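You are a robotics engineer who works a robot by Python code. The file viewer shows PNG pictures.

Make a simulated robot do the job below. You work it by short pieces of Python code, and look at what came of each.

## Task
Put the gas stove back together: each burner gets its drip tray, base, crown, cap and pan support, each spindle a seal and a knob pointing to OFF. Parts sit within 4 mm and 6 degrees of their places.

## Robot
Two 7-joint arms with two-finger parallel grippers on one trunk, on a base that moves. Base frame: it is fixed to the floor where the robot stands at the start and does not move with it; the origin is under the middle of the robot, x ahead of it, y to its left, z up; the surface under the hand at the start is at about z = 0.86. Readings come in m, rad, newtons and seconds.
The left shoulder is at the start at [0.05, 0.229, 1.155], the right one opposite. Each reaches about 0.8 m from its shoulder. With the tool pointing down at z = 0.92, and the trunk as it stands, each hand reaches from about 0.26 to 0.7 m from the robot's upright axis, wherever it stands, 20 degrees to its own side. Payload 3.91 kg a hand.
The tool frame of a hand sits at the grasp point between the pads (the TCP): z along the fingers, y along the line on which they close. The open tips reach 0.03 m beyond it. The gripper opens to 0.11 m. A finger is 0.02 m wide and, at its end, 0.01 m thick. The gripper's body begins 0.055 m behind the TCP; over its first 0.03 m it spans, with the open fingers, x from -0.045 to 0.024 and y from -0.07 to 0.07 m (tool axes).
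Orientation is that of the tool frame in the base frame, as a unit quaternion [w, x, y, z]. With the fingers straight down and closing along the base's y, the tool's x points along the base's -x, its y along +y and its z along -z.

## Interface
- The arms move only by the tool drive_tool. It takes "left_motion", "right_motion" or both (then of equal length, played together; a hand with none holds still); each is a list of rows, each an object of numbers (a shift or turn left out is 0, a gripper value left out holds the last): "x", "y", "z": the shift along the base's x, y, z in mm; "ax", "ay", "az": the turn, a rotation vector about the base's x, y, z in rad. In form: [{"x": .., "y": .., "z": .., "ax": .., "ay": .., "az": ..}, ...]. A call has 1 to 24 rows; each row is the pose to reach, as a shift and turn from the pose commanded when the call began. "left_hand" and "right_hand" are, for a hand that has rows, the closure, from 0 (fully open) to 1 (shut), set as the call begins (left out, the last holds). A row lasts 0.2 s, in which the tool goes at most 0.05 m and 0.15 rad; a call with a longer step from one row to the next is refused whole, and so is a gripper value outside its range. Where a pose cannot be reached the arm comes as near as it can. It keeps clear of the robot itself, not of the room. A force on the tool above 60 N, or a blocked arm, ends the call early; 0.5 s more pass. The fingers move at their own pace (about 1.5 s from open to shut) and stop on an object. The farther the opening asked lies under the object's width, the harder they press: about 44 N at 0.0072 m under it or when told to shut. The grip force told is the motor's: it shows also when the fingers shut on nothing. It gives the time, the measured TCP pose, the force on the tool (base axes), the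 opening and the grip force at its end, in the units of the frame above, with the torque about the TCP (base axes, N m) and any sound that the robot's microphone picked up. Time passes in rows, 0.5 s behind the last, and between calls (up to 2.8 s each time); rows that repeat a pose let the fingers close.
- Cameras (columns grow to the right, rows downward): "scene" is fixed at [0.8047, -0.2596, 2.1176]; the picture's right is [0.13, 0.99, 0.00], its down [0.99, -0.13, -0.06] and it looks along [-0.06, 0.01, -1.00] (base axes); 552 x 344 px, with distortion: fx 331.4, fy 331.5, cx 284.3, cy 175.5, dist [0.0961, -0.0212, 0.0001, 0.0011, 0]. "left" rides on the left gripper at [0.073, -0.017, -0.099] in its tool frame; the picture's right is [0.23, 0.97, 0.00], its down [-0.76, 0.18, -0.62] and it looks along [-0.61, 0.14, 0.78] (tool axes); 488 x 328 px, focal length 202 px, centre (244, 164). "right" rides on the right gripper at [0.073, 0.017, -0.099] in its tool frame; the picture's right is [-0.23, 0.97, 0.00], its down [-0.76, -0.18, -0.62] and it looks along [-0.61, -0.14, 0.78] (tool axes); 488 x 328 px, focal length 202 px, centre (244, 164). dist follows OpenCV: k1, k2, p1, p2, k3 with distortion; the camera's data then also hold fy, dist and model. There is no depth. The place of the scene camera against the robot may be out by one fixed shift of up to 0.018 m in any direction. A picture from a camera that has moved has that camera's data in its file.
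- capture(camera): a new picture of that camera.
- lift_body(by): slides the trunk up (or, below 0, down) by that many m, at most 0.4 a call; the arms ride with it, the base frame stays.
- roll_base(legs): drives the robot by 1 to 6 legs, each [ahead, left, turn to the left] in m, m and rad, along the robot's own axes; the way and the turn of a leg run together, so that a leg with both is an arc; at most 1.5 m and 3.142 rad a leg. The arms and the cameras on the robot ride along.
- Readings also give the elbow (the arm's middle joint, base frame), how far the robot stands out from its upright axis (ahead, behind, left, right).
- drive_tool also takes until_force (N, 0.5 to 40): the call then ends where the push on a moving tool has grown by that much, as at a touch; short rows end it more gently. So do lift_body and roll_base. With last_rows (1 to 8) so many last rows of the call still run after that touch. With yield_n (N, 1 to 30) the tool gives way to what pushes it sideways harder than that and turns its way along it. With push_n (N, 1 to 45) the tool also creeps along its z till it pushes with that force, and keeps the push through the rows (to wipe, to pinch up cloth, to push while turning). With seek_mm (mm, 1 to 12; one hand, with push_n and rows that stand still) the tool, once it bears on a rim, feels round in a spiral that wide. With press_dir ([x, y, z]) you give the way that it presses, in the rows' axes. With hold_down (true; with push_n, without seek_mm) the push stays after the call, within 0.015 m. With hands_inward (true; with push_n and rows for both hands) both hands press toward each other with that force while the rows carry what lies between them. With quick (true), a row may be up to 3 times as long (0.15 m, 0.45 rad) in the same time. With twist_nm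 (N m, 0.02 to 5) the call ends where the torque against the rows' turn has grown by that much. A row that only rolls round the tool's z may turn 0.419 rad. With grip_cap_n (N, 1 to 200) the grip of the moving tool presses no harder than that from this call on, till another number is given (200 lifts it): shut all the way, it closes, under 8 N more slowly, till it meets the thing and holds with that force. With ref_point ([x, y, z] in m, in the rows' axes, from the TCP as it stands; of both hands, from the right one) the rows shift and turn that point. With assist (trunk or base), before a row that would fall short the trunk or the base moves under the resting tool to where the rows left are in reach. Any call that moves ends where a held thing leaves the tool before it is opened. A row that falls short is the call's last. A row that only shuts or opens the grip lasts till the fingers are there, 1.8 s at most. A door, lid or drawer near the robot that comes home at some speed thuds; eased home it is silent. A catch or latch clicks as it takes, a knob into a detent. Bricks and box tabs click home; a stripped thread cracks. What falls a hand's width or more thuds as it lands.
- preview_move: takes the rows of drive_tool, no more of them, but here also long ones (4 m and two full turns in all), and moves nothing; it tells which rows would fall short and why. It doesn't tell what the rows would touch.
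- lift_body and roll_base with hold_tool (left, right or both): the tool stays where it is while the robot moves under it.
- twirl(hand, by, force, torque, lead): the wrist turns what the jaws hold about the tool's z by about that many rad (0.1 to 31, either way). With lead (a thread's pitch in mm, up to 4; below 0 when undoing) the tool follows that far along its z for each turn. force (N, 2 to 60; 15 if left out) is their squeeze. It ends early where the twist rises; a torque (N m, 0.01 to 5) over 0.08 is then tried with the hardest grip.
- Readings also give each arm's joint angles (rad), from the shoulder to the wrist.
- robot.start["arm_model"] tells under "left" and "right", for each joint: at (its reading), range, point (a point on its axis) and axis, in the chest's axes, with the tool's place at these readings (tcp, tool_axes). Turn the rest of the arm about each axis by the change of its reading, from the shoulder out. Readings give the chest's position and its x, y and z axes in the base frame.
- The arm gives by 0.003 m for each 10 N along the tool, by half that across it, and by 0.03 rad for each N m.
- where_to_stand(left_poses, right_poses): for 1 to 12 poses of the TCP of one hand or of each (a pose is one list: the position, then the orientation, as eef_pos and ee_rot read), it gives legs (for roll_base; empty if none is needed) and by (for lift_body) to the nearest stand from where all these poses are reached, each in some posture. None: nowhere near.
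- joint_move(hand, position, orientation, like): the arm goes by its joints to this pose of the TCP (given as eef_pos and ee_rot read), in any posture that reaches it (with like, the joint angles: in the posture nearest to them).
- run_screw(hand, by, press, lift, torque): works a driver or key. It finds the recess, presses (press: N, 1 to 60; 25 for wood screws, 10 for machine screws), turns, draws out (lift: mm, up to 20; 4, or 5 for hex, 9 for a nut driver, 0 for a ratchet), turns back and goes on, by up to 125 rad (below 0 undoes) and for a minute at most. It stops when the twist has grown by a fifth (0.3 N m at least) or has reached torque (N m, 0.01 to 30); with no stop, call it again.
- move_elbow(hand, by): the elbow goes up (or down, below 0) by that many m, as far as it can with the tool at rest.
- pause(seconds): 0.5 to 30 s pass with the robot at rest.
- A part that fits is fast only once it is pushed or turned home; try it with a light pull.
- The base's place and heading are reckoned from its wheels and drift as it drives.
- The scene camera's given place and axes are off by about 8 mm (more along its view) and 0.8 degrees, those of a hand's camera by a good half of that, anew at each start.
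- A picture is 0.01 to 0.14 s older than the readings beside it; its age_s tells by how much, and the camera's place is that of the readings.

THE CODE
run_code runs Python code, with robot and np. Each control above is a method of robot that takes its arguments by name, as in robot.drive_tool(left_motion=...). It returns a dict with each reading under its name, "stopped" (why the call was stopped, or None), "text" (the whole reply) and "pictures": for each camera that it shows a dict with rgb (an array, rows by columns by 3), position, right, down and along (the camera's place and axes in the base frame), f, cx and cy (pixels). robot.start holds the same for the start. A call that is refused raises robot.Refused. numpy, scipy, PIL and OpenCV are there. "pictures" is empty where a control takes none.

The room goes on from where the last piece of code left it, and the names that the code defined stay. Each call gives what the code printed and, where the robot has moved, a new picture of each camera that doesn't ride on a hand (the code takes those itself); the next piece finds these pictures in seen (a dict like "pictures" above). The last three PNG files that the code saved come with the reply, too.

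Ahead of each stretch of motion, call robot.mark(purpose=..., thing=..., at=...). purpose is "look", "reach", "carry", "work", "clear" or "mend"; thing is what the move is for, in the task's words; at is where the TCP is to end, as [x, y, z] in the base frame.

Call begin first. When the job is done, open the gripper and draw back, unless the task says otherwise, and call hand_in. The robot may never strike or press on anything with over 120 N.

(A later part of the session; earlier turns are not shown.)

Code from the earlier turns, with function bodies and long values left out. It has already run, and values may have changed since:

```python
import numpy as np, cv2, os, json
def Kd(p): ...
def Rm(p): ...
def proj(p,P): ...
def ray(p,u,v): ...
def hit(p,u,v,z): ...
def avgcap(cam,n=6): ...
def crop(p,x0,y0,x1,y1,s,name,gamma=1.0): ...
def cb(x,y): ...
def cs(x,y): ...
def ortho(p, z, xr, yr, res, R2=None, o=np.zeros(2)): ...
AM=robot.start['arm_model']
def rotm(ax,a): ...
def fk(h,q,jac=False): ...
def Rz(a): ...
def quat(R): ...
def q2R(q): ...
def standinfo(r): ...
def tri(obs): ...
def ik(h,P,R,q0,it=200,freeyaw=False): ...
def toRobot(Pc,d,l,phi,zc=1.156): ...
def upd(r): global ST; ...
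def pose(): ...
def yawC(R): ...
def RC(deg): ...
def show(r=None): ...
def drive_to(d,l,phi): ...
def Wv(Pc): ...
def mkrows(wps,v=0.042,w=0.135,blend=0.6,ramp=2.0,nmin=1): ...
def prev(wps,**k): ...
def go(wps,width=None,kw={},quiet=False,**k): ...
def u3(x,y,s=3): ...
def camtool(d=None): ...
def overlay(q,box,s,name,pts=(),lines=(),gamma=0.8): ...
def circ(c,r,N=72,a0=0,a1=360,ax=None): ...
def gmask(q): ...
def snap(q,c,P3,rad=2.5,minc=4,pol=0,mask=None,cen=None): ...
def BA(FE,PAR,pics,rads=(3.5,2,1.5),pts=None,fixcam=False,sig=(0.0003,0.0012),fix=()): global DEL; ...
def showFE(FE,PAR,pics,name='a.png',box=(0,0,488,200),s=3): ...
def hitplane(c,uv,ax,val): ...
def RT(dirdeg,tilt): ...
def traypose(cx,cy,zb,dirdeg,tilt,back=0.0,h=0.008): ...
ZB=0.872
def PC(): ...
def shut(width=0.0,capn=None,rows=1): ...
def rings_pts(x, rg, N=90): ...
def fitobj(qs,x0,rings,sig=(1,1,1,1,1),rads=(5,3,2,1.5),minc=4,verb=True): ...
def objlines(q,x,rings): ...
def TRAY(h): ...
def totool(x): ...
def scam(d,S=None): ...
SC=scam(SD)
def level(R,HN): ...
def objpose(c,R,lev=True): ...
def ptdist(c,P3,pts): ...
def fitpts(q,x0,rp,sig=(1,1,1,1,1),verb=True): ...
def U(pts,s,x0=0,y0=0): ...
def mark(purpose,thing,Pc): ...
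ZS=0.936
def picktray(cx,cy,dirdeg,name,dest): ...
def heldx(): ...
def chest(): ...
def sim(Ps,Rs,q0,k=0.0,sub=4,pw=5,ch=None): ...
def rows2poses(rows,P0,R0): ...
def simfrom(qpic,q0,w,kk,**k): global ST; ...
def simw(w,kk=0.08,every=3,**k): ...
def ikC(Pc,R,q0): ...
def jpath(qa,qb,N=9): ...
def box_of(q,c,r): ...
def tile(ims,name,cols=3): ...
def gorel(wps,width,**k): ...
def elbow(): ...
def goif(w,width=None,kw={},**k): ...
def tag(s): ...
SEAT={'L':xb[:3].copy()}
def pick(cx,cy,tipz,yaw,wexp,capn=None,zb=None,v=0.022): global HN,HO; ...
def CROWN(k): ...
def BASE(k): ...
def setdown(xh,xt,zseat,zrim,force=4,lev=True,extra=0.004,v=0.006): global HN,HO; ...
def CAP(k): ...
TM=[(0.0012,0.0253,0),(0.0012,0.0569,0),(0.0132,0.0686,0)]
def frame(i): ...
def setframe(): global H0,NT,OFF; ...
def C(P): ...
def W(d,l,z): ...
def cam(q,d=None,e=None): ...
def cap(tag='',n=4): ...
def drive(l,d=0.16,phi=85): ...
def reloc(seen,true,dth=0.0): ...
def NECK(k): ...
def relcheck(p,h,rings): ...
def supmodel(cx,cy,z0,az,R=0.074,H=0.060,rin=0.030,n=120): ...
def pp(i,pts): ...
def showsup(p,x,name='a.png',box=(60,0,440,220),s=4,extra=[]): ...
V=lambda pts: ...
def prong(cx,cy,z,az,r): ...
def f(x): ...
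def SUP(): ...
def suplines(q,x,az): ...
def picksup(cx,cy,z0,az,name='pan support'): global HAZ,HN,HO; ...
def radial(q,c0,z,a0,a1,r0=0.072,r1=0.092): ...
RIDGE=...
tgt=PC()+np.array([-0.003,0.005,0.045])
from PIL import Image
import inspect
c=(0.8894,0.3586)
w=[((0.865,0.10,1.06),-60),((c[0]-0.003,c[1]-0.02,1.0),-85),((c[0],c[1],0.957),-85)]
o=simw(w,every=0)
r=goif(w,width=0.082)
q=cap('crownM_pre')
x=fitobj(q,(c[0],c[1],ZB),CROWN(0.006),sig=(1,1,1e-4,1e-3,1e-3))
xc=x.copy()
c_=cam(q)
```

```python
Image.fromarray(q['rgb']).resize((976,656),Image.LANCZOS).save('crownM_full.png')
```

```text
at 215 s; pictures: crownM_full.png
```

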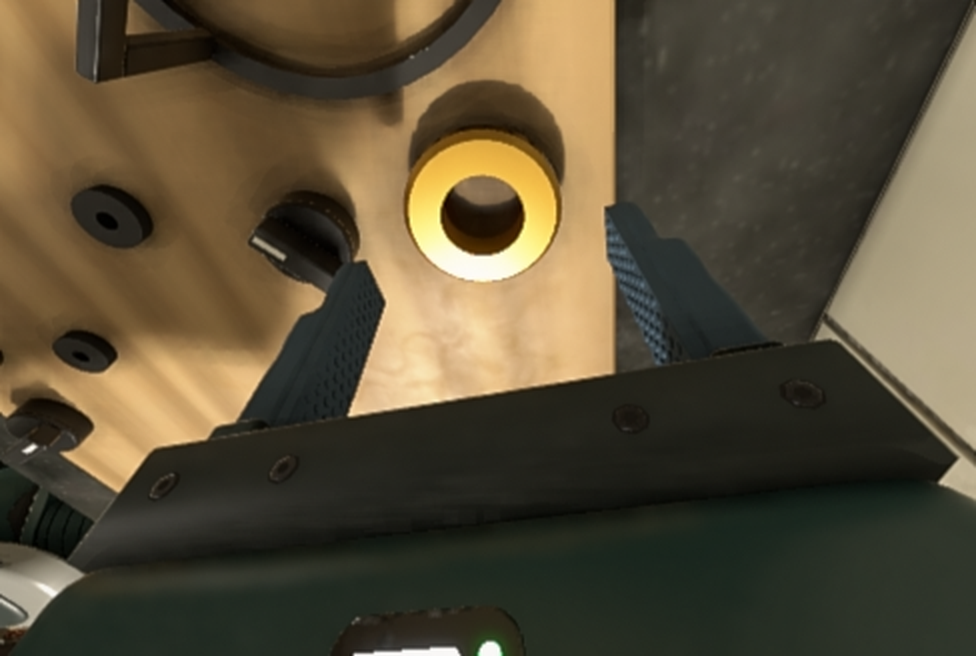

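```python
pts=U([(335,172),(420,150),(520,175),(620,245),(688,345),(697,420)],10,110,80)
P=np.array([hit(c_,u,v,ZB) for u,v in pts])
def cfit(P):
    A=np.c_[2*P[:,:2],np.ones(len(P))]; s=np.linalg.lstsq(A,(P[:,:2]**2).sum(1),rcond=None)[0]; return s[:2],np.sqrt(s[2]+s[0]**2+s[1]**2)
print(cfit(P))
for z in (0.895,0.9,0.905):
    a=[hit(c_,u,v,z) for u,v in U([(170,392),(325,492),(163,378)],10,110,80)]
    print(z,(np.array(a)*1e3).round(1), np.degrees(np.arctan2(*(a[0]-a[1])[1::-1])))
q['tag']='crownM_pre'; QK3=q
```

```text
(array([0.80631906, 0.35467058]), 0.02067361681803429)
0.895 [[791.8 365.6 895. ]
 [800.5 354.8 895. ]
 [791.9 366.9 895. ]] 128.58384482127894
0.9 [[795.3 367.6 900. ]
 [803.7 357.1 900. ]
 [795.4 368.8 900. ]] 128.58384482127866
0.905 [[798.8 369.6 905. ]
 [806.9 359.4 905. ]
 [798.9 370.8 905. ]] 128.58384482127914
at 215 s; pictures: none, as the robot has not moved
```

```python
pick(xc[0],xc[1],0.8775,-85,0.0667)
```

```text
t 216.2 stop None C [0.8868 0.358  0.9098] yaw -85.3 tilt [-0.13  0.08] F [-0.2, -1.0, 0.3] T [0.0, 0.0, 0.04] w 0.0823 0.1 q [0.99, 1.333, -0.958, 0.855, -1.696, 1.522, -0.675]
t 217.3 stop None C [0.8866 0.3581 0.9102] yaw -85.3 tilt [0.19 0.16] F [0.3, 0.0, 0.1] T [-0.05, -0.05, -0.04] w 0.0667 43.8 q [0.986, 1.339, -0.958, 0.869, -1.696, 1.515, -0.668]
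object in tool frame [ 0.2  1.4 38.2]
at 217 s; pictures: scene
```

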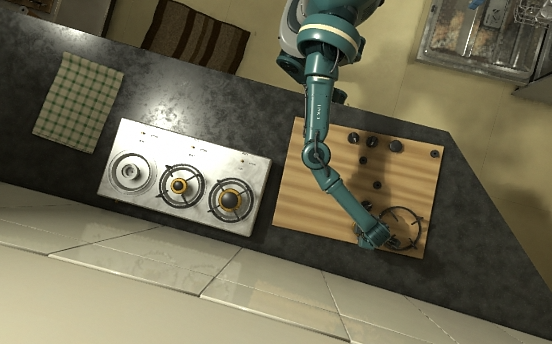

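```python
mark('carry','burner crown',(0.9012,-0.4832,0.998))
p=PC()
w=[((p[0],p[1],0.96),-85),((0.875,0.30,1.03),-88),((0.86,0.10,1.065),-98),((0.895,-0.17,1.065),-115)]
o=simw(w,every=3)
r=goif(w)
r=drive(-0.26,0.163)
q=cap('crownM_over')
xh=fitobj(q,heldx(),CROWN(0.006),sig=(0.002,0.002,0.001,0.03,0.03))
print(heldx())
im=overlay(q,(0,0,488,328),2,'crownM_over.png',lines=objlines(q,xh,CROWN(0.006))+objlines(q,np.r_[SEAT['M'],0,0][:5],BASE(0.006)))
```

```text
[[ 1.01  1.35 -0.96  0.88 -1.7   1.54 -0.67  0.7   0.12  1.12  0.  ]
 [ 1.1   1.56 -0.91  1.12 -1.65  1.73 -0.57  0.71  0.06  1.16  0.  ]
 [ 1.1   1.97 -1.08  1.41 -1.4   1.65 -0.53  0.69 -0.05  1.21  0.  ]
 [ 1.17  2.27 -1.22  1.5  -1.32  1.62 -0.63  0.64 -0.12  1.23  0.  ]
 [ 1.22  2.43 -1.35  1.35 -1.31  1.62 -0.83  0.6  -0.16  1.24  0.  ]
 [ 1.25  2.46 -1.44  1.03 -1.32  1.64 -1.06  0.59 -0.17  1.23  0.  ]
 [ 1.25  2.45 -1.44  0.98 -1.32  1.64 -1.09  0.6  -0.17  1.23  0.  ]]
rows 17 min elbow z 1.121 max err 0.0002 max dq 0.14
rows 17 min elbow z 1.121 max err 0.0002 max dq 0.14
17 rows: every row is in reach
t 221.1 stop None C [ 0.8952 -0.1689  1.0635] yaw -114.9 tilt [-0.37  0.37] F [-0.8, -0.3, -2.3] T [0.0, 0.01, -0.01] w 0.0667 43.4 q [1.255, 2.442, -1.447, 0.977, -1.321, 1.642, -1.086]
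base [ 0.1594 -0.2591] 85.03 None
t 223.4 stop None C [ 0.8867 -0.4656  1.0632] yaw -115.3 tilt [-0.13  0.12] F [-0.8, 0.6, -2.4] T [0.03, 0.0, 0.0] w 0.0667 43.6 q [1.253, 2.447, -1.447, 0.99, -1.323, 1.637, -1.08]
fit [ 886.7 -466.4 1025.7] tilt [-1.   1.4] sd [0.3 0.3 0.4] [0.7 0.7] n 152 med 0.29
[ 0.88666069 -0.46549816  1.02499594  0.00085792  0.00554322]
at 223 s; pictures: scene, crownM_over.png
```

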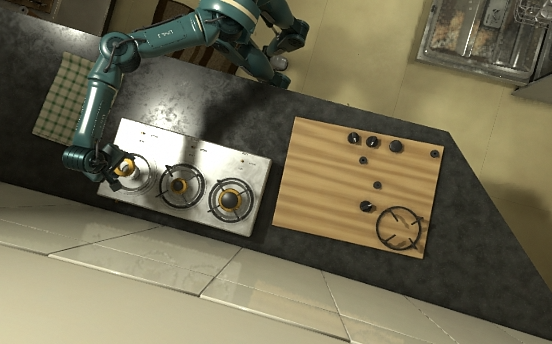

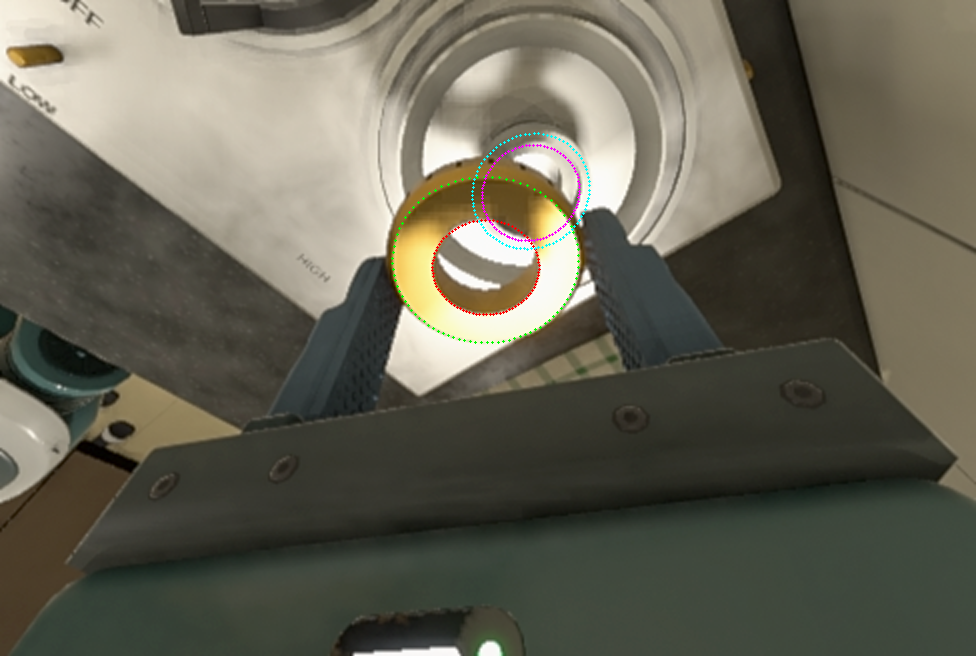

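```python
def addmask(q,polys,dil=3):
    if 'mask' not in q: q['mask']=gmask(q)
    M=np.zeros(q['rgb'].shape[:2],np.uint8)
    pts=np.concatenate(polys).round().astype(np.int32); cv2.fillConvexPoly(M,cv2.convexHull(pts),1)
    M=cv2.dilate(M,np.ones((2*dil+1,2*dil+1),np.uint8)); q['mask']=q['mask']|(M>0)
addmask(q,objlines(q,xh,[(0.0175,0.034,0),(0.004,0.034,0)]))
print(TM, RIDGE)
xr=fitobj(q,(0.9012,-0.4832,ZS),RIDGE,sig=(1,1,1e-4,1e-3,1e-3),rads=(6,4,3,2))
xb=fitobj(q,(xr[0],xr[1],0.9398),BASE(0.006),sig=(1,1,1e-4,1e-3,1e-3),rads=(3,2,1.5))
im=overlay(q,(170,0,380,150),4,'crownM_over2.png',lines=objlines(q,xr,RIDGE)+objlines(q,xb,BASE(0.006)),gamma=1.5)
```

```text
[(0.0012, 0.0253, 0), (0.0012, 0.0569, 0), (0.0132, 0.0686, 0)] [(0.003, 0.0806, 0), (0.003, 0.0855, 0)]
fit [ 903.6 -482.4  936. ] tilt [-0. -0.] sd [0.2 0.2 0.1] [0.1 0.1] n 75 med 0.24
fit [ 902.8 -482.6  939.8] tilt [0. 0.] sd [0.1 0.2 0.1] [0.1 0.1] n 52 med 0.14
at 223 s; pictures: crownM_over2.png
```

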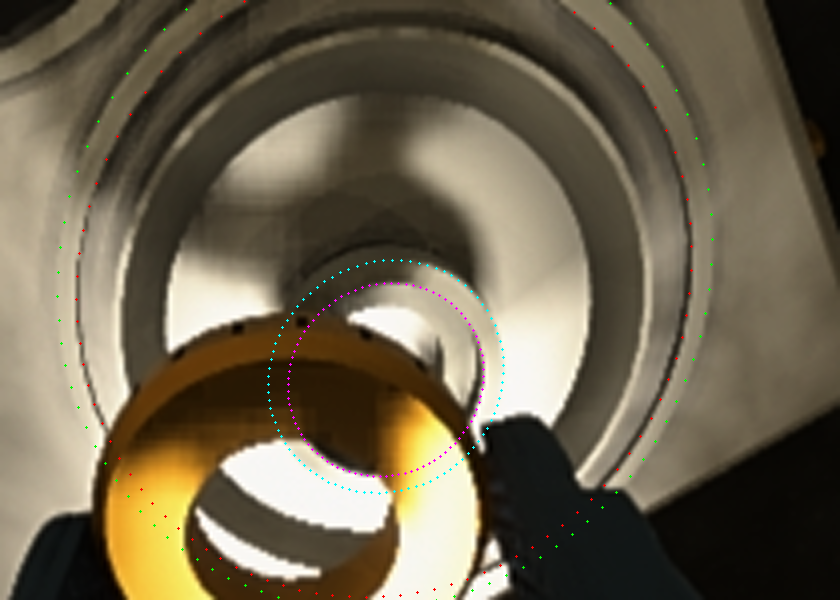

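```python
HO,HN=totool(np.r_[xh[:3],heldx()[3:]]); R=pose()[1]
w=[objpose((xb[0],xb[1],0.992),R,True)]
r=go(w,v=0.025)
q=cap('crownM_hover')
xh=fitobj(q,heldx(),CROWN(0.006),sig=(0.002,0.002,0.001,0.02,0.02))
addmask(q,objlines(q,xh,[(0.0175,0.034,0),(0.004,0.034,0)]))
xr=fitobj(q,(xb[0],xb[1],ZS),RIDGE,sig=(1,1,1e-4,1e-3,1e-3),rads=(4,3,2))
xt=fitobj(q,(xb[0],xb[1],0.9268),TM,sig=(1,1,1e-3,1e-3,1e-3),rads=(4,3,2))
xb2=fitobj(q,(xb[0],xb[1],0.9398),BASE(0.006),sig=(1,1,1e-4,1e-3,1e-3),rads=(3,2,1.5))
im=overlay(q,(130,0,380,200),4,'crownM_hover.png',lines=objlines(q,xh,CROWN(0.006))+objlines(q,xb2,BASE(0.006))+objlines(q,xr,RIDGE),gamma=1.2)
```

```text
t 224.7 stop None C [ 0.904  -0.4821  1.031 ] yaw -115.4 tilt [ 0.27 -0.13] F [-0.2, 0.2, -3.0] T [0.02, -0.03, -0.02] w 0.0667 44.0 q [1.318, 2.379, -1.531, 0.86, -1.349, 1.583, -1.159]
fit [ 903.5 -482.   992.8] tilt [0.1 0.4] sd [0.2 0.3 0.4] [0.6 0.6] n 158 med 0.28
fit [ 903.5 -482.3  936. ] tilt [0. 0.] sd [0.2 0.2 0.1] [0.1 0.1] n 67 med 0.29
fit [ 903.  -481.2  928.9] tilt [-0.  0.] sd [0.2 0.2 0.6] [0.1 0.1] n 106 med 0.7
Traceback (most recent call last):
  File "code113", line 9, in <module>
    xb2=fitobj(q,(xb[0],xb[1],0.9398),BASE(0.006),sig=(1,1,1e-4,1e-3,1e-3),rads=(3,2,1.5))
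  File "code27", line 21, in fitobj
    s=least_squares(f,x,x_scale=0.001); x=s.x
  File "code27", line 20, in f
    e=res(x); return np.r_[np.sign(e)*np.sqrt(np.log1p((e/sc)**2))*0.5,(x-x0)/sig]
  File "code27", line 18, in res
    def res(x): return np.concatenate([np.sum((proj(c,rings_pts(x,rg)[idx])-pt)*nr,1) for c,rg,idx,pt,nr in OB])
                       ~~~~~~~~~~~~~~^^^^^^^^^^^^^^^^^^^^^^^^^^^^^^^^^^^^^^^^^^^^^^^^^^^^^^^^^^^^^^^^^^^^^^^^^^^
ValueError: need at least one array to concatenate
at 225 s; pictures: scene
```

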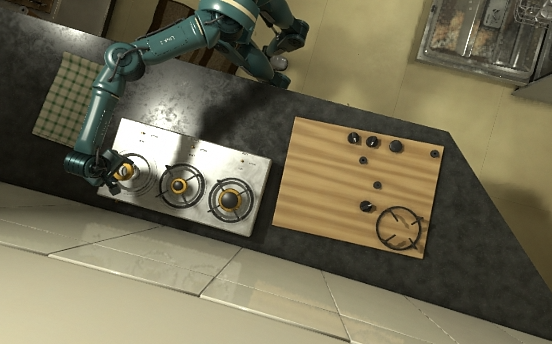

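```python
xh_=np.r_[xh[:3],heldx()[3:]]
h=setdown(xh_,(0.9029,-0.4825),0.9597,0.964)
q=cap('crownM_down')
xh2=fitobj(q,heldx(),CROWN(0.006),sig=(0.002,0.002,0.001,0.02,0.02))
im=overlay(q,(130,0,380,200),4,'crownM_down.png',lines=objlines(q,xh2,CROWN(0.006)),gamma=1.0)
```

```text
t 227.2 stop stopped in row 9 (right hand): the force on the tool changed by as much as was asked; the commanded pose now lies on the row's line, as far along as the tool got C [ 0.9023 -0.4834  0.9965] yaw -115.4 tilt [0.36 0.27] F [0.0, -0.1, 0.4] T [-0.04, -0.07, -0.02] w 0.0667 44.1 q [1.389, 2.382, -1.607, 0.88, -1.361, 1.525, -1.155]
part at [ 902.  -483.   958.3] seat 959.7 tilt [ 0.2 -0.2]
fit [ 901.8 -483.7  958.7] tilt [0.1 0.4] sd [0.2 0.3 0.4] [0.5 0.5] n 159 med 0.23
at 227 s; pictures: scene, crownM_down.png
```

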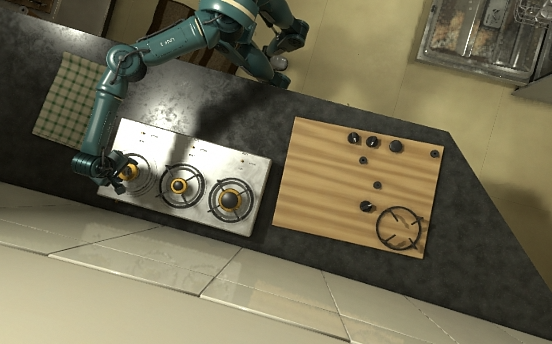

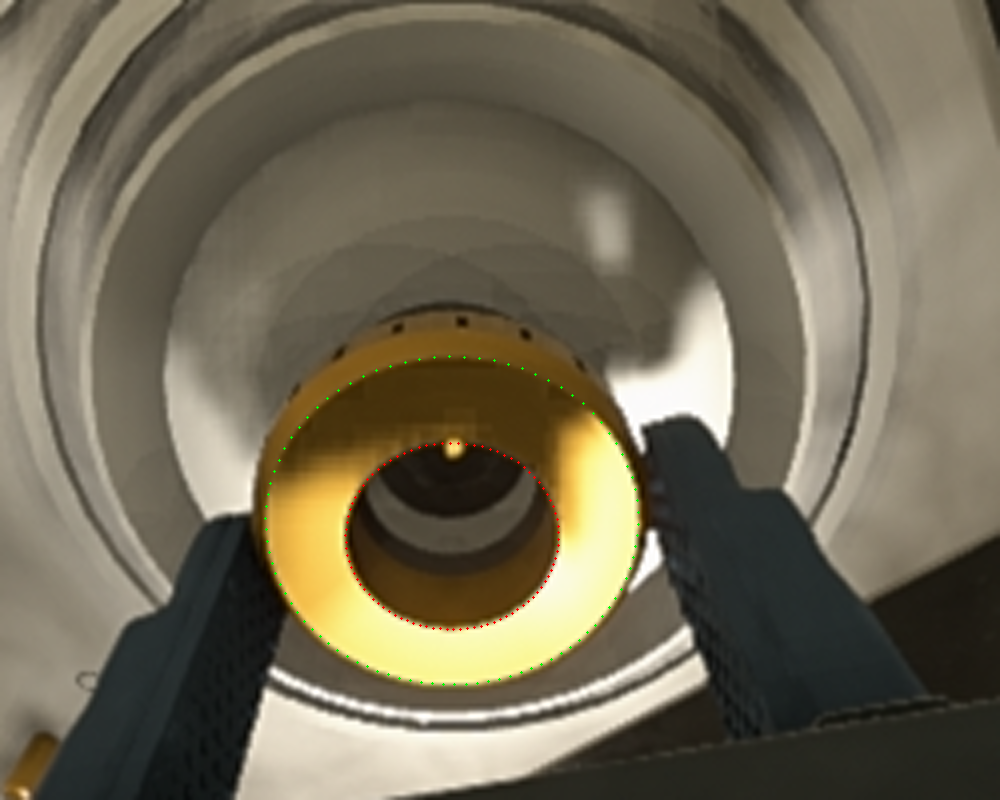

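```python
p=PC(); tgt=np.array([p[0]-0.004,p[1]+0.004,1.055])
mark('clear','burner crown',tgt)
r=gorel([((p[0],p[1],1.02),-115),(tgt,-115)],0.080,v=0.03)
q=cap('crownM_rel')
xk=fitobj(q,(0.902,-0.483,0.9597),CROWN(0.006),sig=(0.004,0.004,0.002,0.05,0.05))
xr=fitobj(q,(0.9028,-0.4826,ZS),RIDGE,sig=(1,1,1e-4,1e-3,1e-3),rads=(4,3,2))
im=overlay(q,(130,0,380,200),4,'crownM_rel.png',lines=objlines(q,xk,CROWN(0.006))+objlines(q,xr,RIDGE),gamma=1.0)
```

```text
t 228.9 stop None C [ 0.8994 -0.4807  1.0532] yaw -114.9 tilt [-0.05  0.2 ] F [-0.4, -0.5, -0.5] T [0.05, 0.0, 0.02] w 0.0807 0.2 q [1.258, 2.395, -1.487, 0.869, -1.312, 1.62, -1.164]
fit [ 903.2 -484.   958.8] tilt [0.7 0.4] sd [0.3 0.4 0.7] [1. 1.] n 160 med 0.15
fit [ 904.2 -483.4  936. ] tilt [-0.  0.] sd [0.1 0.2 0.1] [0.1 0.1] n 96 med 0.17
at 229 s; pictures: scene, crownM_rel.png
```

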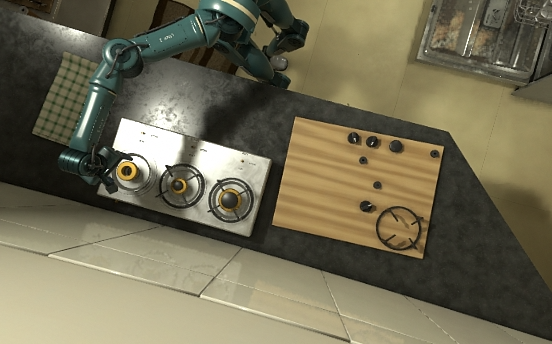

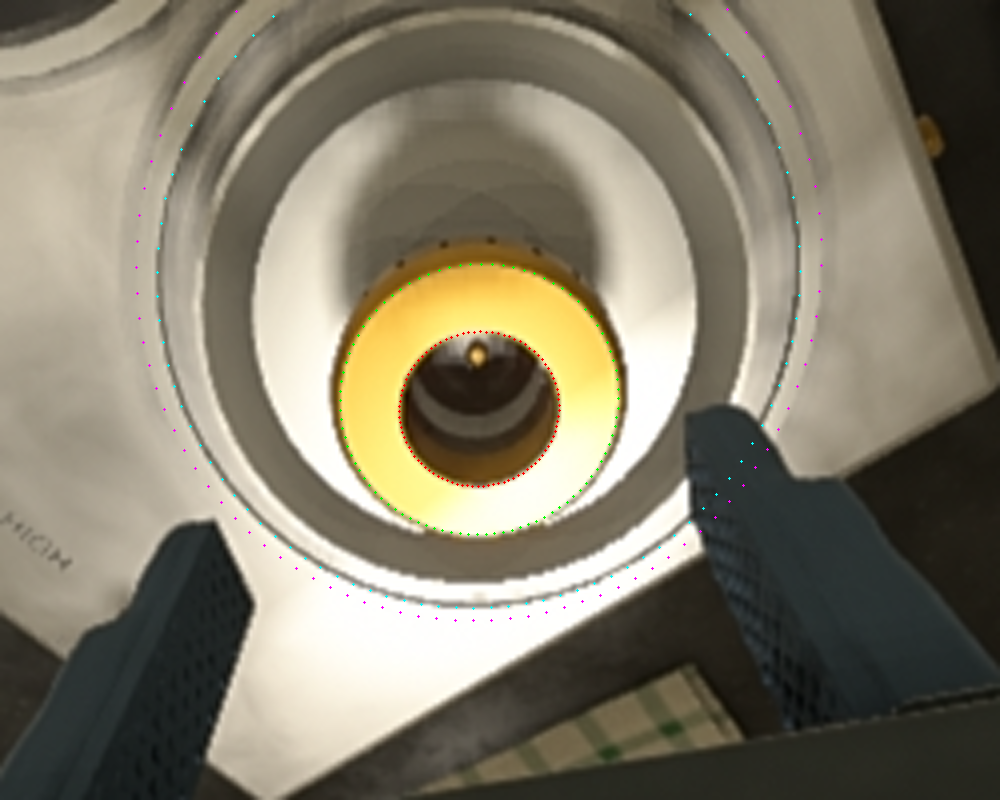

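```python
c=(0.561,0.403)
mark('reach','burner cap',(c[0],c[1],0.9062))
r=drive(-0.13,0.163)
p=PC()
w=[((0.84,-0.10,1.06),-115),((0.74,0.18,1.04),-115),((c[0]+0.01,c[1]-0.02,0.99),-115),((c[0],c[1],0.957),-115)]
o=simw(w,every=3)
r=prev(w)
```

```text
base [ 0.1641 -0.1282] 85.09 None
t 230.5 stop None C [ 0.9012 -0.3489  1.0533] yaw -114.8 tilt [-0.05  0.2 ] F [0.1, -0.8, 0.3] T [0.02, 0.03, 0.0] w 0.0807 0.1 q [1.258, 2.395, -1.487, 0.867, -1.312, 1.62, -1.166]
[[ 1.25  2.42 -1.48  0.94 -1.3   1.61 -1.12  0.6  -0.33  1.23  0.  ]
 [ 1.19  2.46 -1.41  1.36 -1.26  1.55 -0.74  0.59 -0.33  1.25  0.  ]
 [ 1.08  2.37 -1.27  1.6  -1.23  1.51 -0.38  0.61 -0.3   1.26  0.  ]
 [ 0.96  2.19 -1.08  1.73 -1.24  1.49 -0.04  0.65 -0.25  1.26  0.  ]
 [ 0.79  1.87 -0.76  1.7  -1.35  1.59  0.27  0.69 -0.17  1.22  0.  ]
 [ 0.85  1.36 -0.52  1.62 -1.7   1.92  0.51  0.7  -0.06  1.12  0.  ]
 [ 1.07  1.   -0.69  1.48 -1.9   1.97  0.64  0.66  0.04  1.08  0.  ]
 [ 1.19  0.73 -0.86  1.21 -2.01  1.86  0.66  0.61  0.11  1.08  0.  ]
 [ 1.19  0.71 -0.89  1.18 -2.01  1.83  0.66  0.61  0.11  1.08  0.  ]]
rows 23 min elbow z 1.077 max err 0.0003 max dq 0.19
23 rows: every row is in reach
at 230 s; pictures: scene
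```

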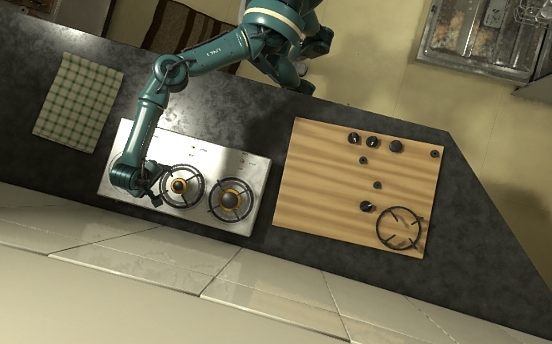

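```python
r=goif(w,width=0.060)
q=cap('capM_pre')
xc=fitobj(q,(c[0],c[1],ZB),CAP(0.006),sig=(1,1,1e-4,1e-3,1e-3),rads=(8,5,3,2,1.5))
im=overlay(q,(0,0,488,328),2,'capM_pre.png',lines=objlines(q,xc,CAP(0.006)))
QK2=q
```

```text
rows 23 min elbow z 1.077 max err 0.0003 max dq 0.19
23 rows: every row is in reach
t 235.4 stop None C [0.5597 0.4022 0.9573] yaw -114.8 tilt [ 0.03 -0.04] F [0.5, 0.1, 0.2] T [-0.03, 0.03, 0.02] w 0.0598 0.1 q [1.248, 0.75, -1.011, 1.189, -1.92, 1.782, 0.681]
fit [558.9 405.8 872. ] tilt [ 0. -0.] sd [0.1 0.2 0.1] [0.1 0.1] n 84 med 0.29
at 235 s; pictures: scene, capM_pre.png
```

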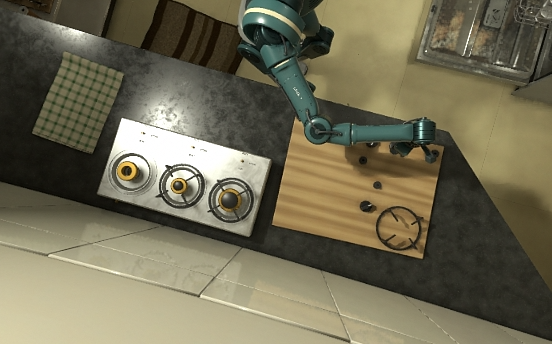

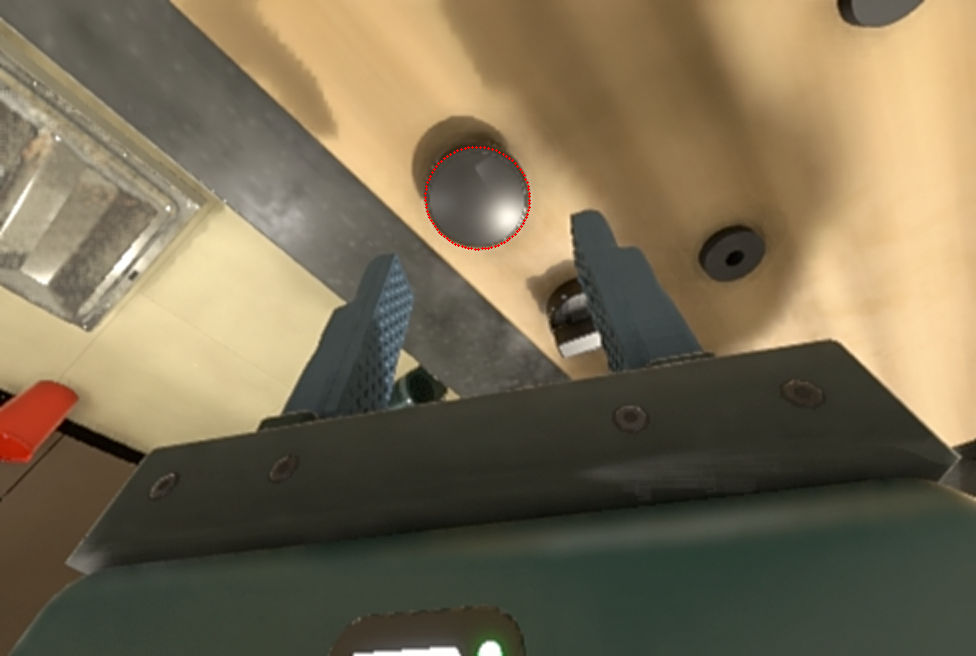

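```python
im=overlay(q,(200,50,280,135),10,'capM_zoom.png',lines=objlines(q,xc,CAP(0.006)),gamma=0.6)
im=overlay(q,(335,100,395,150),14,'seal1_zoom.png',gamma=0.5)
```

```text
at 235 s; pictures: capM_zoom.png, seal1_zoom.png
```

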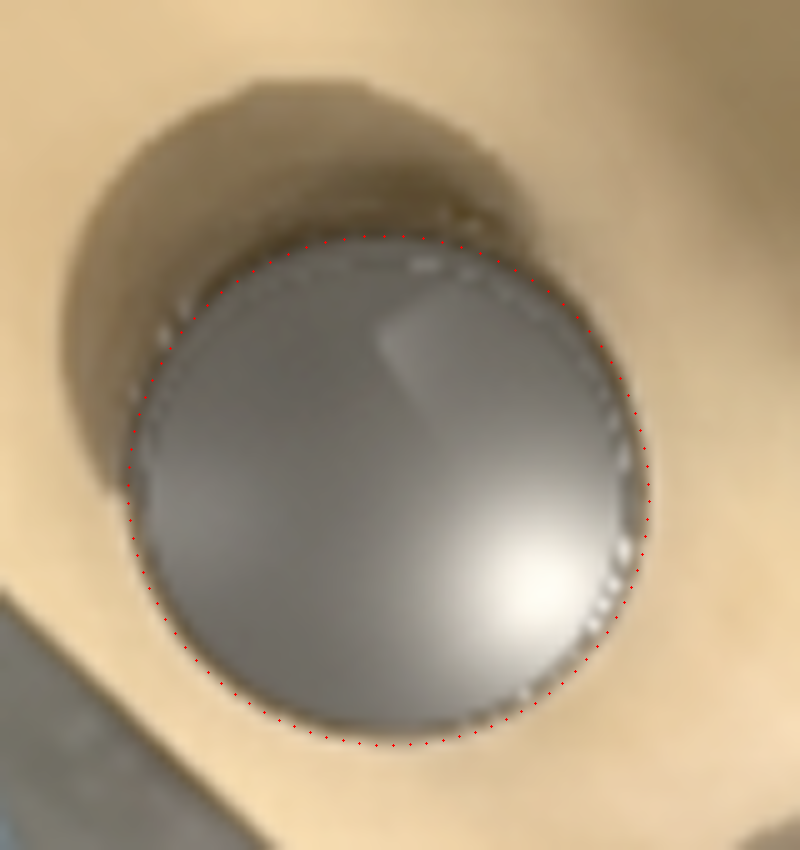

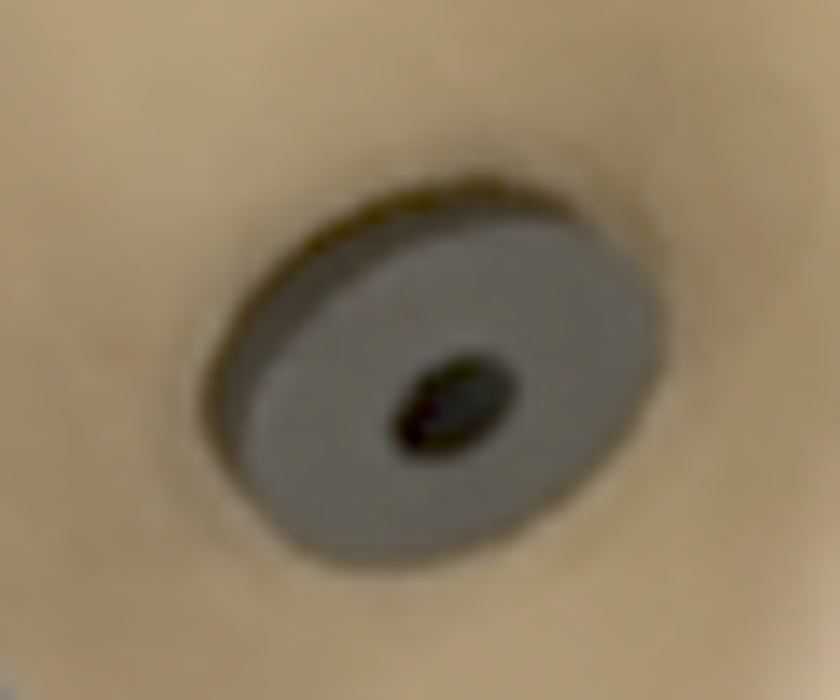

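```python
c_=cam(q)
top=U([(245,440),(270,350),(350,280),(450,232),(540,220),(620,250),(665,320),(645,410),(560,495),(460,555),(370,572),(290,545)],14,335,100)
bot=U([(200,400),(235,310),(320,230),(420,185),(500,178)],14,335,100)
hole=U([(390,430),(420,378),(485,352),(518,385),(490,440),(430,465)],14,335,100)
for z in (0.876,0.877,0.878):
    print(z,cfit(np.array([hit(c_,u,v,z) for u,v in top])),cfit(np.array([hit(c_,u,v,z) for u,v in hole])))
print(cfit(np.array([hit(c_,u,v,ZB) for u,v in bot])))
pick(xc[0],xc[1],0.8762,-115,0.0445)
```

```text
0.876 (array([0.64000311, 0.30320987]), 0.014041147707900896) (array([0.6401932 , 0.30222184]), 0.004368295686919843)
0.877 (array([0.63980235, 0.30406846]), 0.01396256324874876) (array([0.63999138, 0.30308597]), 0.004343847531999913)
0.878 (array([0.6396016 , 0.30492706]), 0.013883978789609787) (array([0.63978956, 0.30395009]), 0.00431939937715468)
(array([0.63940864, 0.30507147]), 0.01408223580902391)
t 236.6 stop None C [0.5621 0.4058 0.907 ] yaw -115.4 tilt [0.03 0.12] F [0.2, -0.1, 0.1] T [-0.01, -0.01, 0.04] w 0.0598 0.0 q [1.171, 0.731, -1.033, 1.145, -1.948, 1.677, 0.668]
t 237.7 stop None C [0.562  0.4057 0.9071] yaw -115.4 tilt [-0.05  0.2 ] F [0.1, -0.3, -0.3] T [0.02, 0.0, -0.02] w 0.0443 43.8 q [1.171, 0.731, -1.033, 1.145, -1.948, 1.676, 0.67]
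object in tool frame [-1.3 -2.8 35.1]
at 238 s; pictures: scene
```

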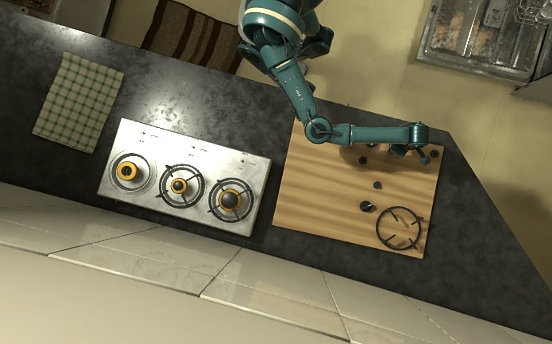

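```python
mark('carry','burner cap',(0.9025,-0.483,1.008))
p=PC()
w=[((p[0],p[1],0.96),-115),((0.60,0.36,1.01),-115),((0.74,0.18,1.05),-115),((0.84,-0.10,1.065),-115),((0.897,-0.338,1.06),-115)]
o=simw(w,every=3,v=0.045)
r=goif(w,v=0.045)
r=drive(-0.26,0.163)
q=cap('capM_over')
print(heldx())
xh=fitobj(q,heldx(),CAP(0.006),sig=(0.002,0.002,0.0005,0.01,0.01))
addmask(q,objlines(q,xh,[(0.010,0.0235,0),(0.004,0.0235,0)]))
xr=fitobj(q,(0.9028,-0.4826,ZS),RIDGE,sig=(1,1,1e-4,1e-3,1e-3),rads=(6,4,3,2))
xk=fitobj(q,(xr[0]-0.001,xr[1]-0.0006,0.9597),CROWN(0.006),sig=(1,1,1e-4,1e-3,1e-3),rads=(3,2,1.5))
im=overlay(q,(130,0,380,200),4,'capM_over.png',lines=objlines(q,xh,CAP(0.006))+objlines(q,xk,CROWN(0.006))+objlines(q,xr,RIDGE),gamma=0.8)
```

```text
[[ 1.2   0.74 -1.04  1.15 -1.93  1.7   0.67  0.61  0.11  1.08  0.  ]
 [ 1.3   0.96 -1.    1.36 -1.8   1.87  0.68  0.66  0.07  1.11  0.  ]
 [ 1.25  1.34 -0.97  1.58 -1.64  1.86  0.55  0.7  -0.04  1.14  0.  ]
 [ 1.21  1.74 -1.    1.68 -1.49  1.78  0.32  0.7  -0.16  1.18  0.  ]
 [ 1.23  2.11 -1.14  1.72 -1.38  1.68  0.01  0.66 -0.26  1.21  0.  ]
 [ 1.28  2.34 -1.26  1.58 -1.37  1.67 -0.37  0.62 -0.31  1.22  0.  ]
 [ 1.31  2.45 -1.36  1.3  -1.39  1.67 -0.78  0.59 -0.34  1.22  0.  ]
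 [ 1.31  2.42 -1.41  0.95 -1.41  1.67 -1.1   0.6  -0.33  1.22  0.  ]
 [ 1.31  2.42 -1.41  0.95 -1.41  1.67 -1.1   0.6  -0.33  1.22  0.  ]]
rows 22 min elbow z 1.078 max err 0.0002 max dq 0.15
rows 22 min elbow z 1.078 max err 0.0002 max dq 0.15
22 rows: every row is in reach
t 242.6 stop None C [ 0.8941 -0.3382  1.0596] yaw -114.9 tilt [-0.05  0.2 ] F [-0.3, -0.1, -1.5] T [0.01, -0.01, -0.03] w 0.0443 43.9 q [1.33, 2.421, -1.396, 0.953, -1.429, 1.686, -1.098]
base [ 0.1634 -0.2616] 84.75 None
t 244.1 stop None C [ 0.8942 -0.4684  1.0595] yaw -114.9 tilt [-0.05  0.2 ] F [1.0, 0.3, -0.7] T [0.01, 0.0, -0.02] w 0.0443 44.0 q [1.33, 2.419, -1.396, 0.955, -1.429, 1.686, -1.096]
[ 0.89362888 -0.46948541  1.02439479  0.0000068  -0.00000581]
fit [ 893.9 -468.5 1024.8] tilt [-0.3  0.2] sd [0.2 0.2 0.4] [0.5 0.5] n 53 med 0.1
fit [ 902.8 -484.3  936. ] tilt [-0. -0.] sd [0.2 0.2 0.1] [0.1 0.1] n 87 med 0.41
fit [ 901.6 -485.3  959.7] tilt [0. 0.] sd [0.1 0.2 0.1] [0.1 0.1] n 59 med 0.17
at 244 s; pictures: scene, capM_over.png
```

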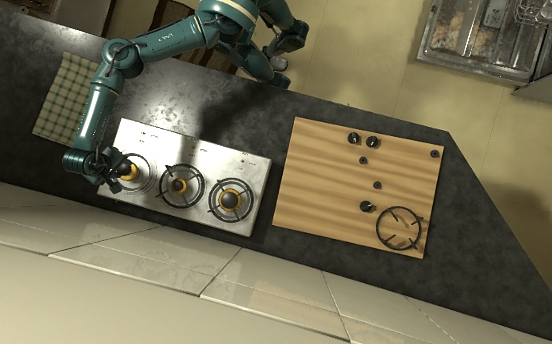

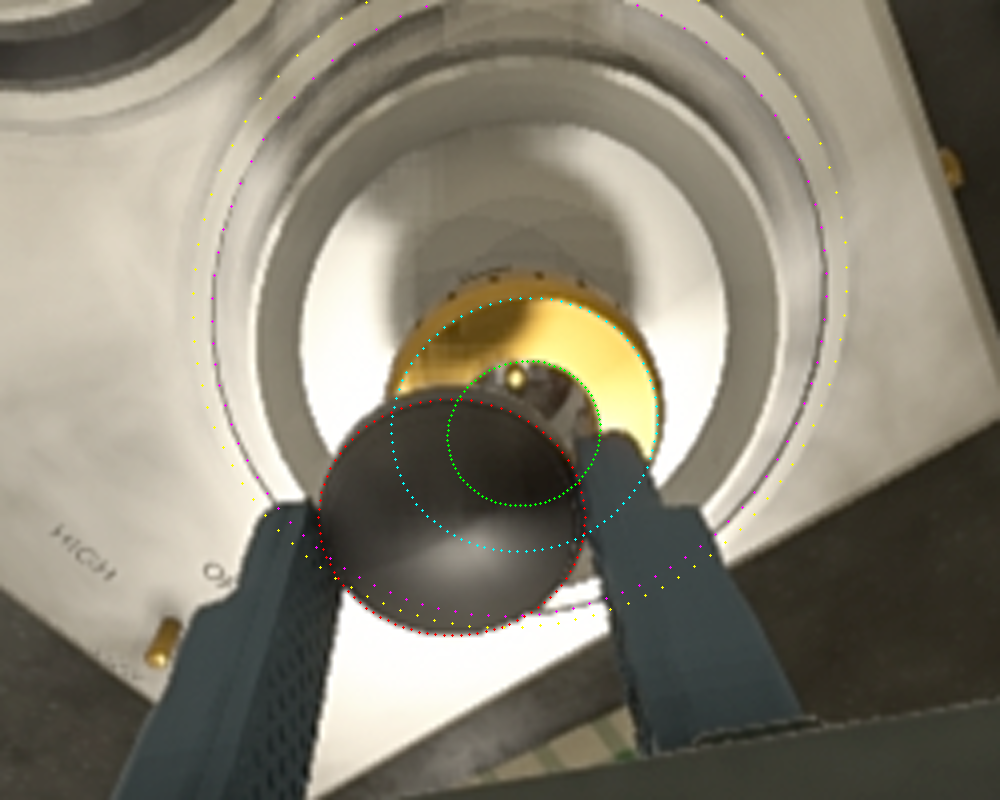

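```python
HO,HN=totool(np.r_[xh[:3],heldx()[3:]]); R=pose()[1]
r=go([objpose((xk[0],xk[1],0.995),R,True)],v=0.025)
q=cap('capM_hover')
xh=fitobj(q,heldx(),CAP(0.006),sig=(0.002,0.002,0.0003,0.01,0.01))
addmask(q,objlines(q,xh,[(0.010,0.0235,0),(0.004,0.0235,0)]),dil=2)
xr=fitobj(q,(xr[0],xr[1],ZS),RIDGE,sig=(1,1,1e-4,1e-3,1e-3),rads=(4,3,2))
xk2=fitobj(q,(xk[0],xk[1],0.9597),CROWN(0.006)[1:],sig=(1,1,1e-4,1e-3,1e-3),rads=(3,2,1.5))
im=overlay(q,(170,30,330,180),6,'capM_hover.png',lines=objlines(q,xh,CAP(0.006))+objlines(q,xk2,CROWN(0.006)),gamma=0.8)
```

```text
t 245.3 stop None C [ 0.9007 -0.4862  1.0284] yaw -114.9 tilt [-0.05  0.2 ] F [0.2, 0.4, -0.6] T [-0.03, 0.0, 0.01] w 0.0443 43.6 q [1.388, 2.389, -1.471, 0.873, -1.45, 1.637, -1.161]
fit [ 900.5 -486.   993.9] tilt [-0.6  0.3] sd [0.2 0.2 0.3] [0.5 0.5] n 52 med 0.15
fit [ 901.9 -485.   936.1] tilt [-0.  0.] sd [0.2 0.2 0.1] [0.1 0.1] n 86 med 0.22
fit [ 900.9 -485.9  959.7] tilt [-0.  0.] sd [0.2 0.1 0.1] [0.1 0.1] n 34 med 0.1
at 245 s; pictures: scene, capM_hover.png
```

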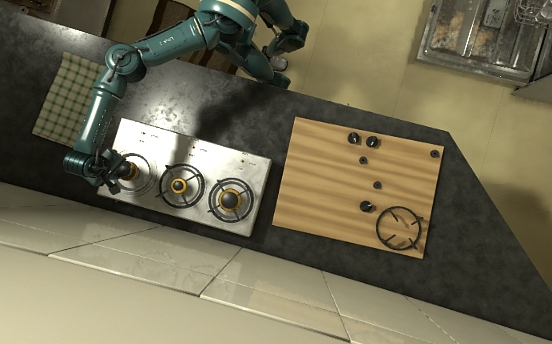

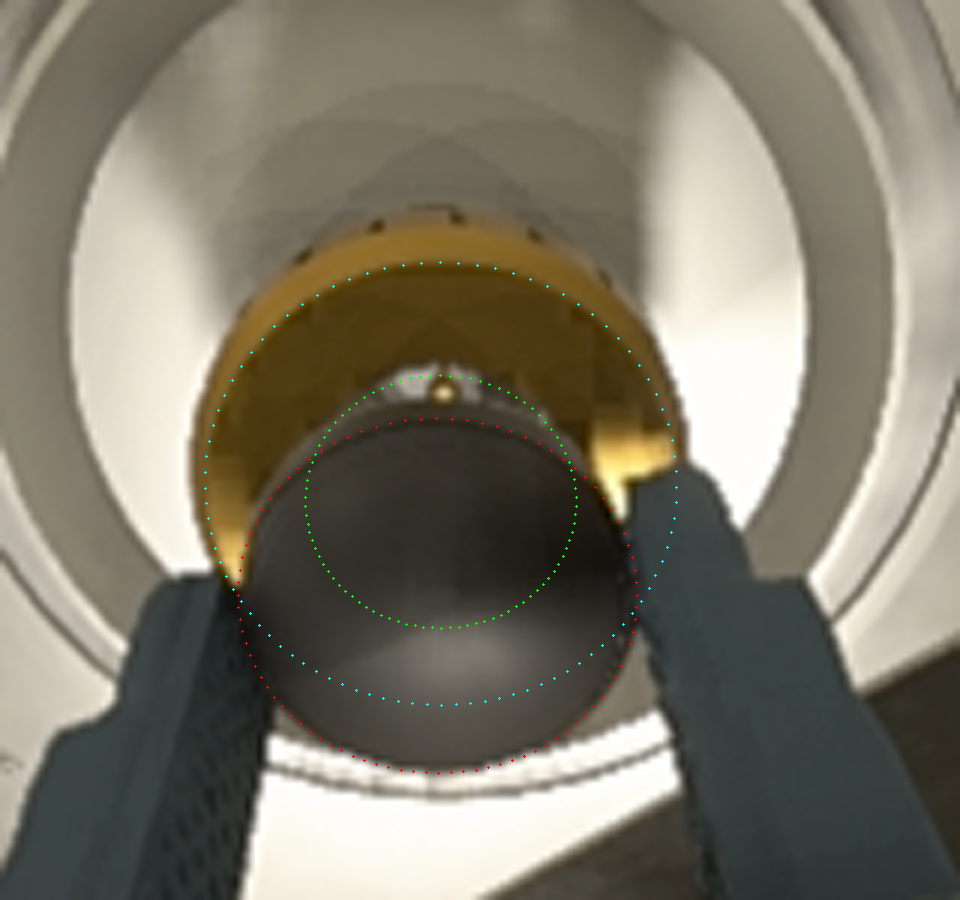

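```python
xh_=np.r_[xh[:3],heldx()[3:]]
h=setdown(xh_,(xk2[0],xk2[1]),0.9728,0.977)
q=cap('capM_down')
xh2=fitobj(q,heldx(),CAP(0.006),sig=(0.002,0.002,0.0003,0.02,0.02))
addmask(q,objlines(q,xh2,[(0.010,0.0235,0),(0.004,0.0235,0)]),dil=2)
xk3=fitobj(q,(xk2[0],xk2[1],0.9597),CROWN(0.006)[1:],sig=(1,1,0.002,1e-3,1e-3),rads=(3,2,1.5))
im=overlay(q,(170,50,330,180),6,'capM_down.png',lines=objlines(q,xh2,CAP(0.006))+objlines(q,xk3,CROWN(0.006)[1:]),gamma=0.8)
```

```text
t 247.3 stop stopped in row 7 (right hand): the force on the tool changed by as much as was asked; the commanded pose now lies on the row's line, as far along as the tool got C [ 0.9007 -0.4859  1.0072] yaw -114.9 tilt [0.03 0.12] F [-0.1, -0.3, 0.2] T [-0.05, 0.0, -0.01] w 0.0443 44.0 q [1.431, 2.391, -1.524, 0.888, -1.459, 1.597, -1.152]
part at [ 900.5 -485.8  972.7] seat 972.8 tilt [-0.1 -0.1]
fit [ 899.9 -485.6  972.7] tilt [ 0.4 -0.4] sd [0.2 0.2 0.3] [0.6 0.7] n 54 med 0.07
fit [ 900.2 -485.3  959.2] tilt [-0. -0.] sd [0.2 0.2 0.5] [0.1 0.1] n 42 med 0.09
at 247 s; pictures: scene, capM_down.png
```

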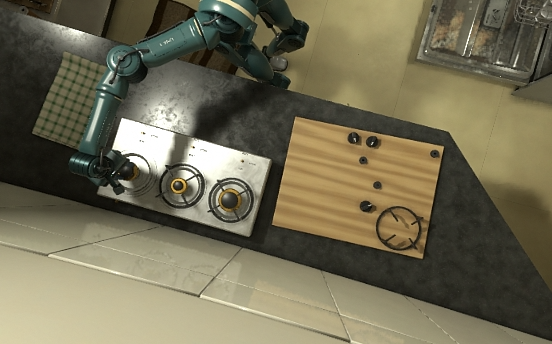

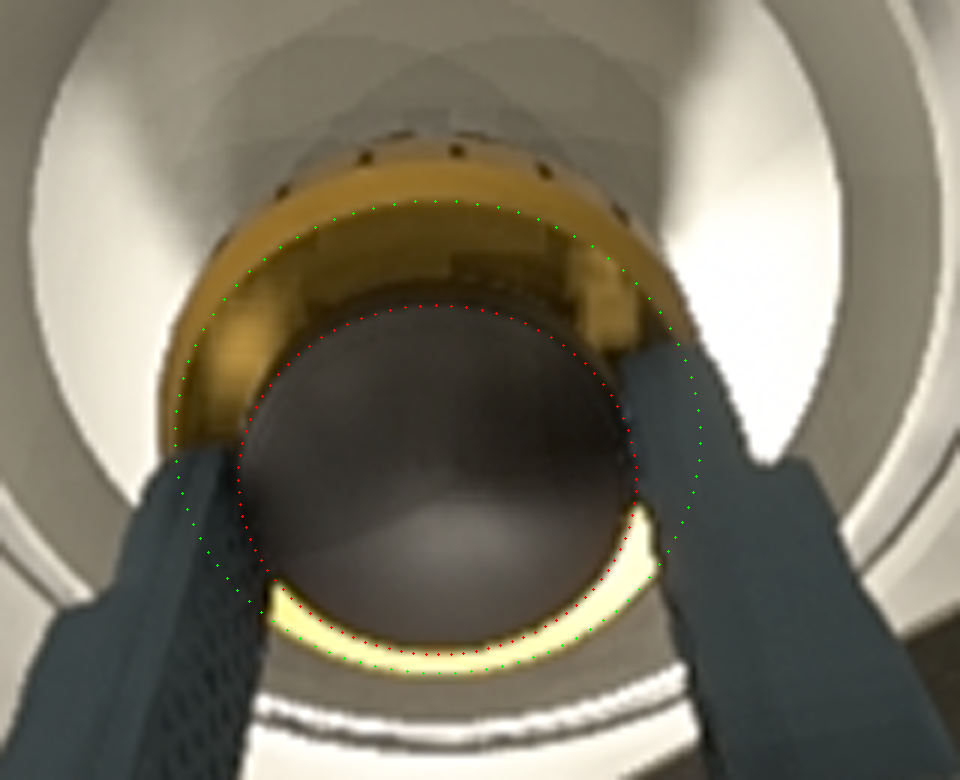

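```python
p=PC(); tgt=np.array([p[0]-0.004,p[1]+0.004,1.058])
mark('clear','burner cap',tgt)
r=gorel([((p[0],p[1],1.03),-115),(tgt,-115)],0.058,v=0.03)
q=cap('capM_rel')
xk=fitobj(q,(0.900,-0.4855,0.9728),CAP(0.006),sig=(0.004,0.004,0.001,0.03,0.03))
xk2=fitobj(q,(0.900,-0.4855,0.9597),CROWN(0.006)[1:],sig=(0.004,0.004,0.001,0.03,0.03))
im=overlay(q,(170,30,330,180),6,'capM_rel.png',lines=objlines(q,xk,CAP(0.006))+objlines(q,xk2,CROWN(0.006)[1:]),gamma=0.8)
print(r['text'])
print(np.array(AM['right']['range']).round(2))
print(SC.keys())
for z in (0.0,0.15,0.3):
    print(z,[hit(SC,u,v,z).round(2) for u,v in [(418,58),(432,2),(515,80)]])
```

```text
t 249.2 stop None C [ 0.8975 -0.4806  1.0585] yaw -114.9 tilt [0.03 0.12] F [-0.2, -0.2, -0.3] T [-0.03, 0.01, -0.05] w 0.0585 0.0 q [1.314, 2.403, -1.414, 0.885, -1.412, 1.676, -1.148]
fit [ 902.2 -483.9  973. ] tilt [-2.7  2.2] sd [0.3 0.4 0.7] [1.2 1.2] n 90 med 0.21
fit [ 901.5 -483.8  960.2] tilt [0.9 1.2] sd [0.4 0.5 0.7] [1.1 1.1] n 71 med 0.12
t: 249.2
left_eef_pos: [0.1634, 0.0978, 1.1646]
left_ee_rot: [0.001, -0.518, 0.856, 0.0]
left_force: [-0.2, -0.1, -1.2]
left_torque: [0.02, 0.02, 0.0]
left_gripper_width: 0.1099
left_gripper_force: 0.1
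left_joint angles: [1.918, 0.48, -1.367, 1.696, -1.203, 1.878, -1.834]
left_elbow: [-0.118, 0.141, 1.2569]
right_eef_pos: [0.6421, -0.7908, 1.0585]
right_ee_rot: [0.0, 0.932, 0.362, 0.0]
right_force: [-0.2, -0.2, -0.3]
right_torque: [-0.03, 0.01, -0.05]
right_gripper_width: 0.0585
right_gripper_force: 0.0
right_joint angles: [1.314, 2.403, -1.414, 0.885, -1.412, 1.676, -1.148]
right_elbow: [0.3754, -0.6525, 1.2139]
right joints allow a turn about the tool's z of: [4.189, -1.745]
trunk travel left (down, up): [-0.376, 0.127]
robot x, y, heading: [0.0486, -0.3066, 1.084]
stands out: [0.453, 0.295, 0.418, 0.816]
chest position: [0.0503, -0.3032, 1.1574]
chest axes: [[0.4658, 0.8849, 0.0], [-0.8849, 0.4658, 0.0001], [0.0, 0.0, 1.0]]
[[-1.15  2.97]
 [-0.4   2.57]
 [-2.57  2.57]
 [ 0.03  2.51]
 [-2.86  2.86]
 [-2.01  2.01]
 [-3.    3.  ]]
dict_keys(['position', 'right', 'down', 'along', 'f', 'cx', 'cy', 'fy', 'dist', 'model', 'age_s', 'rgb'])
0.0 [array([-0.23,  0.64,  0.  ]), array([-0.59,  0.63,  0.  ]), array([-0.23,  1.24,  0.  ])]
0.15 [array([-0.15,  0.6 ,  0.15]), array([-0.49,  0.59,  0.15]), array([-0.15,  1.15,  0.15])]
0.3 [array([-0.07,  0.56,  0.3 ]), array([-0.39,  0.55,  0.3 ]), array([-0.08,  1.07,  0.3 ])]
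at 249 s; pictures: scene, capM_rel.png
```

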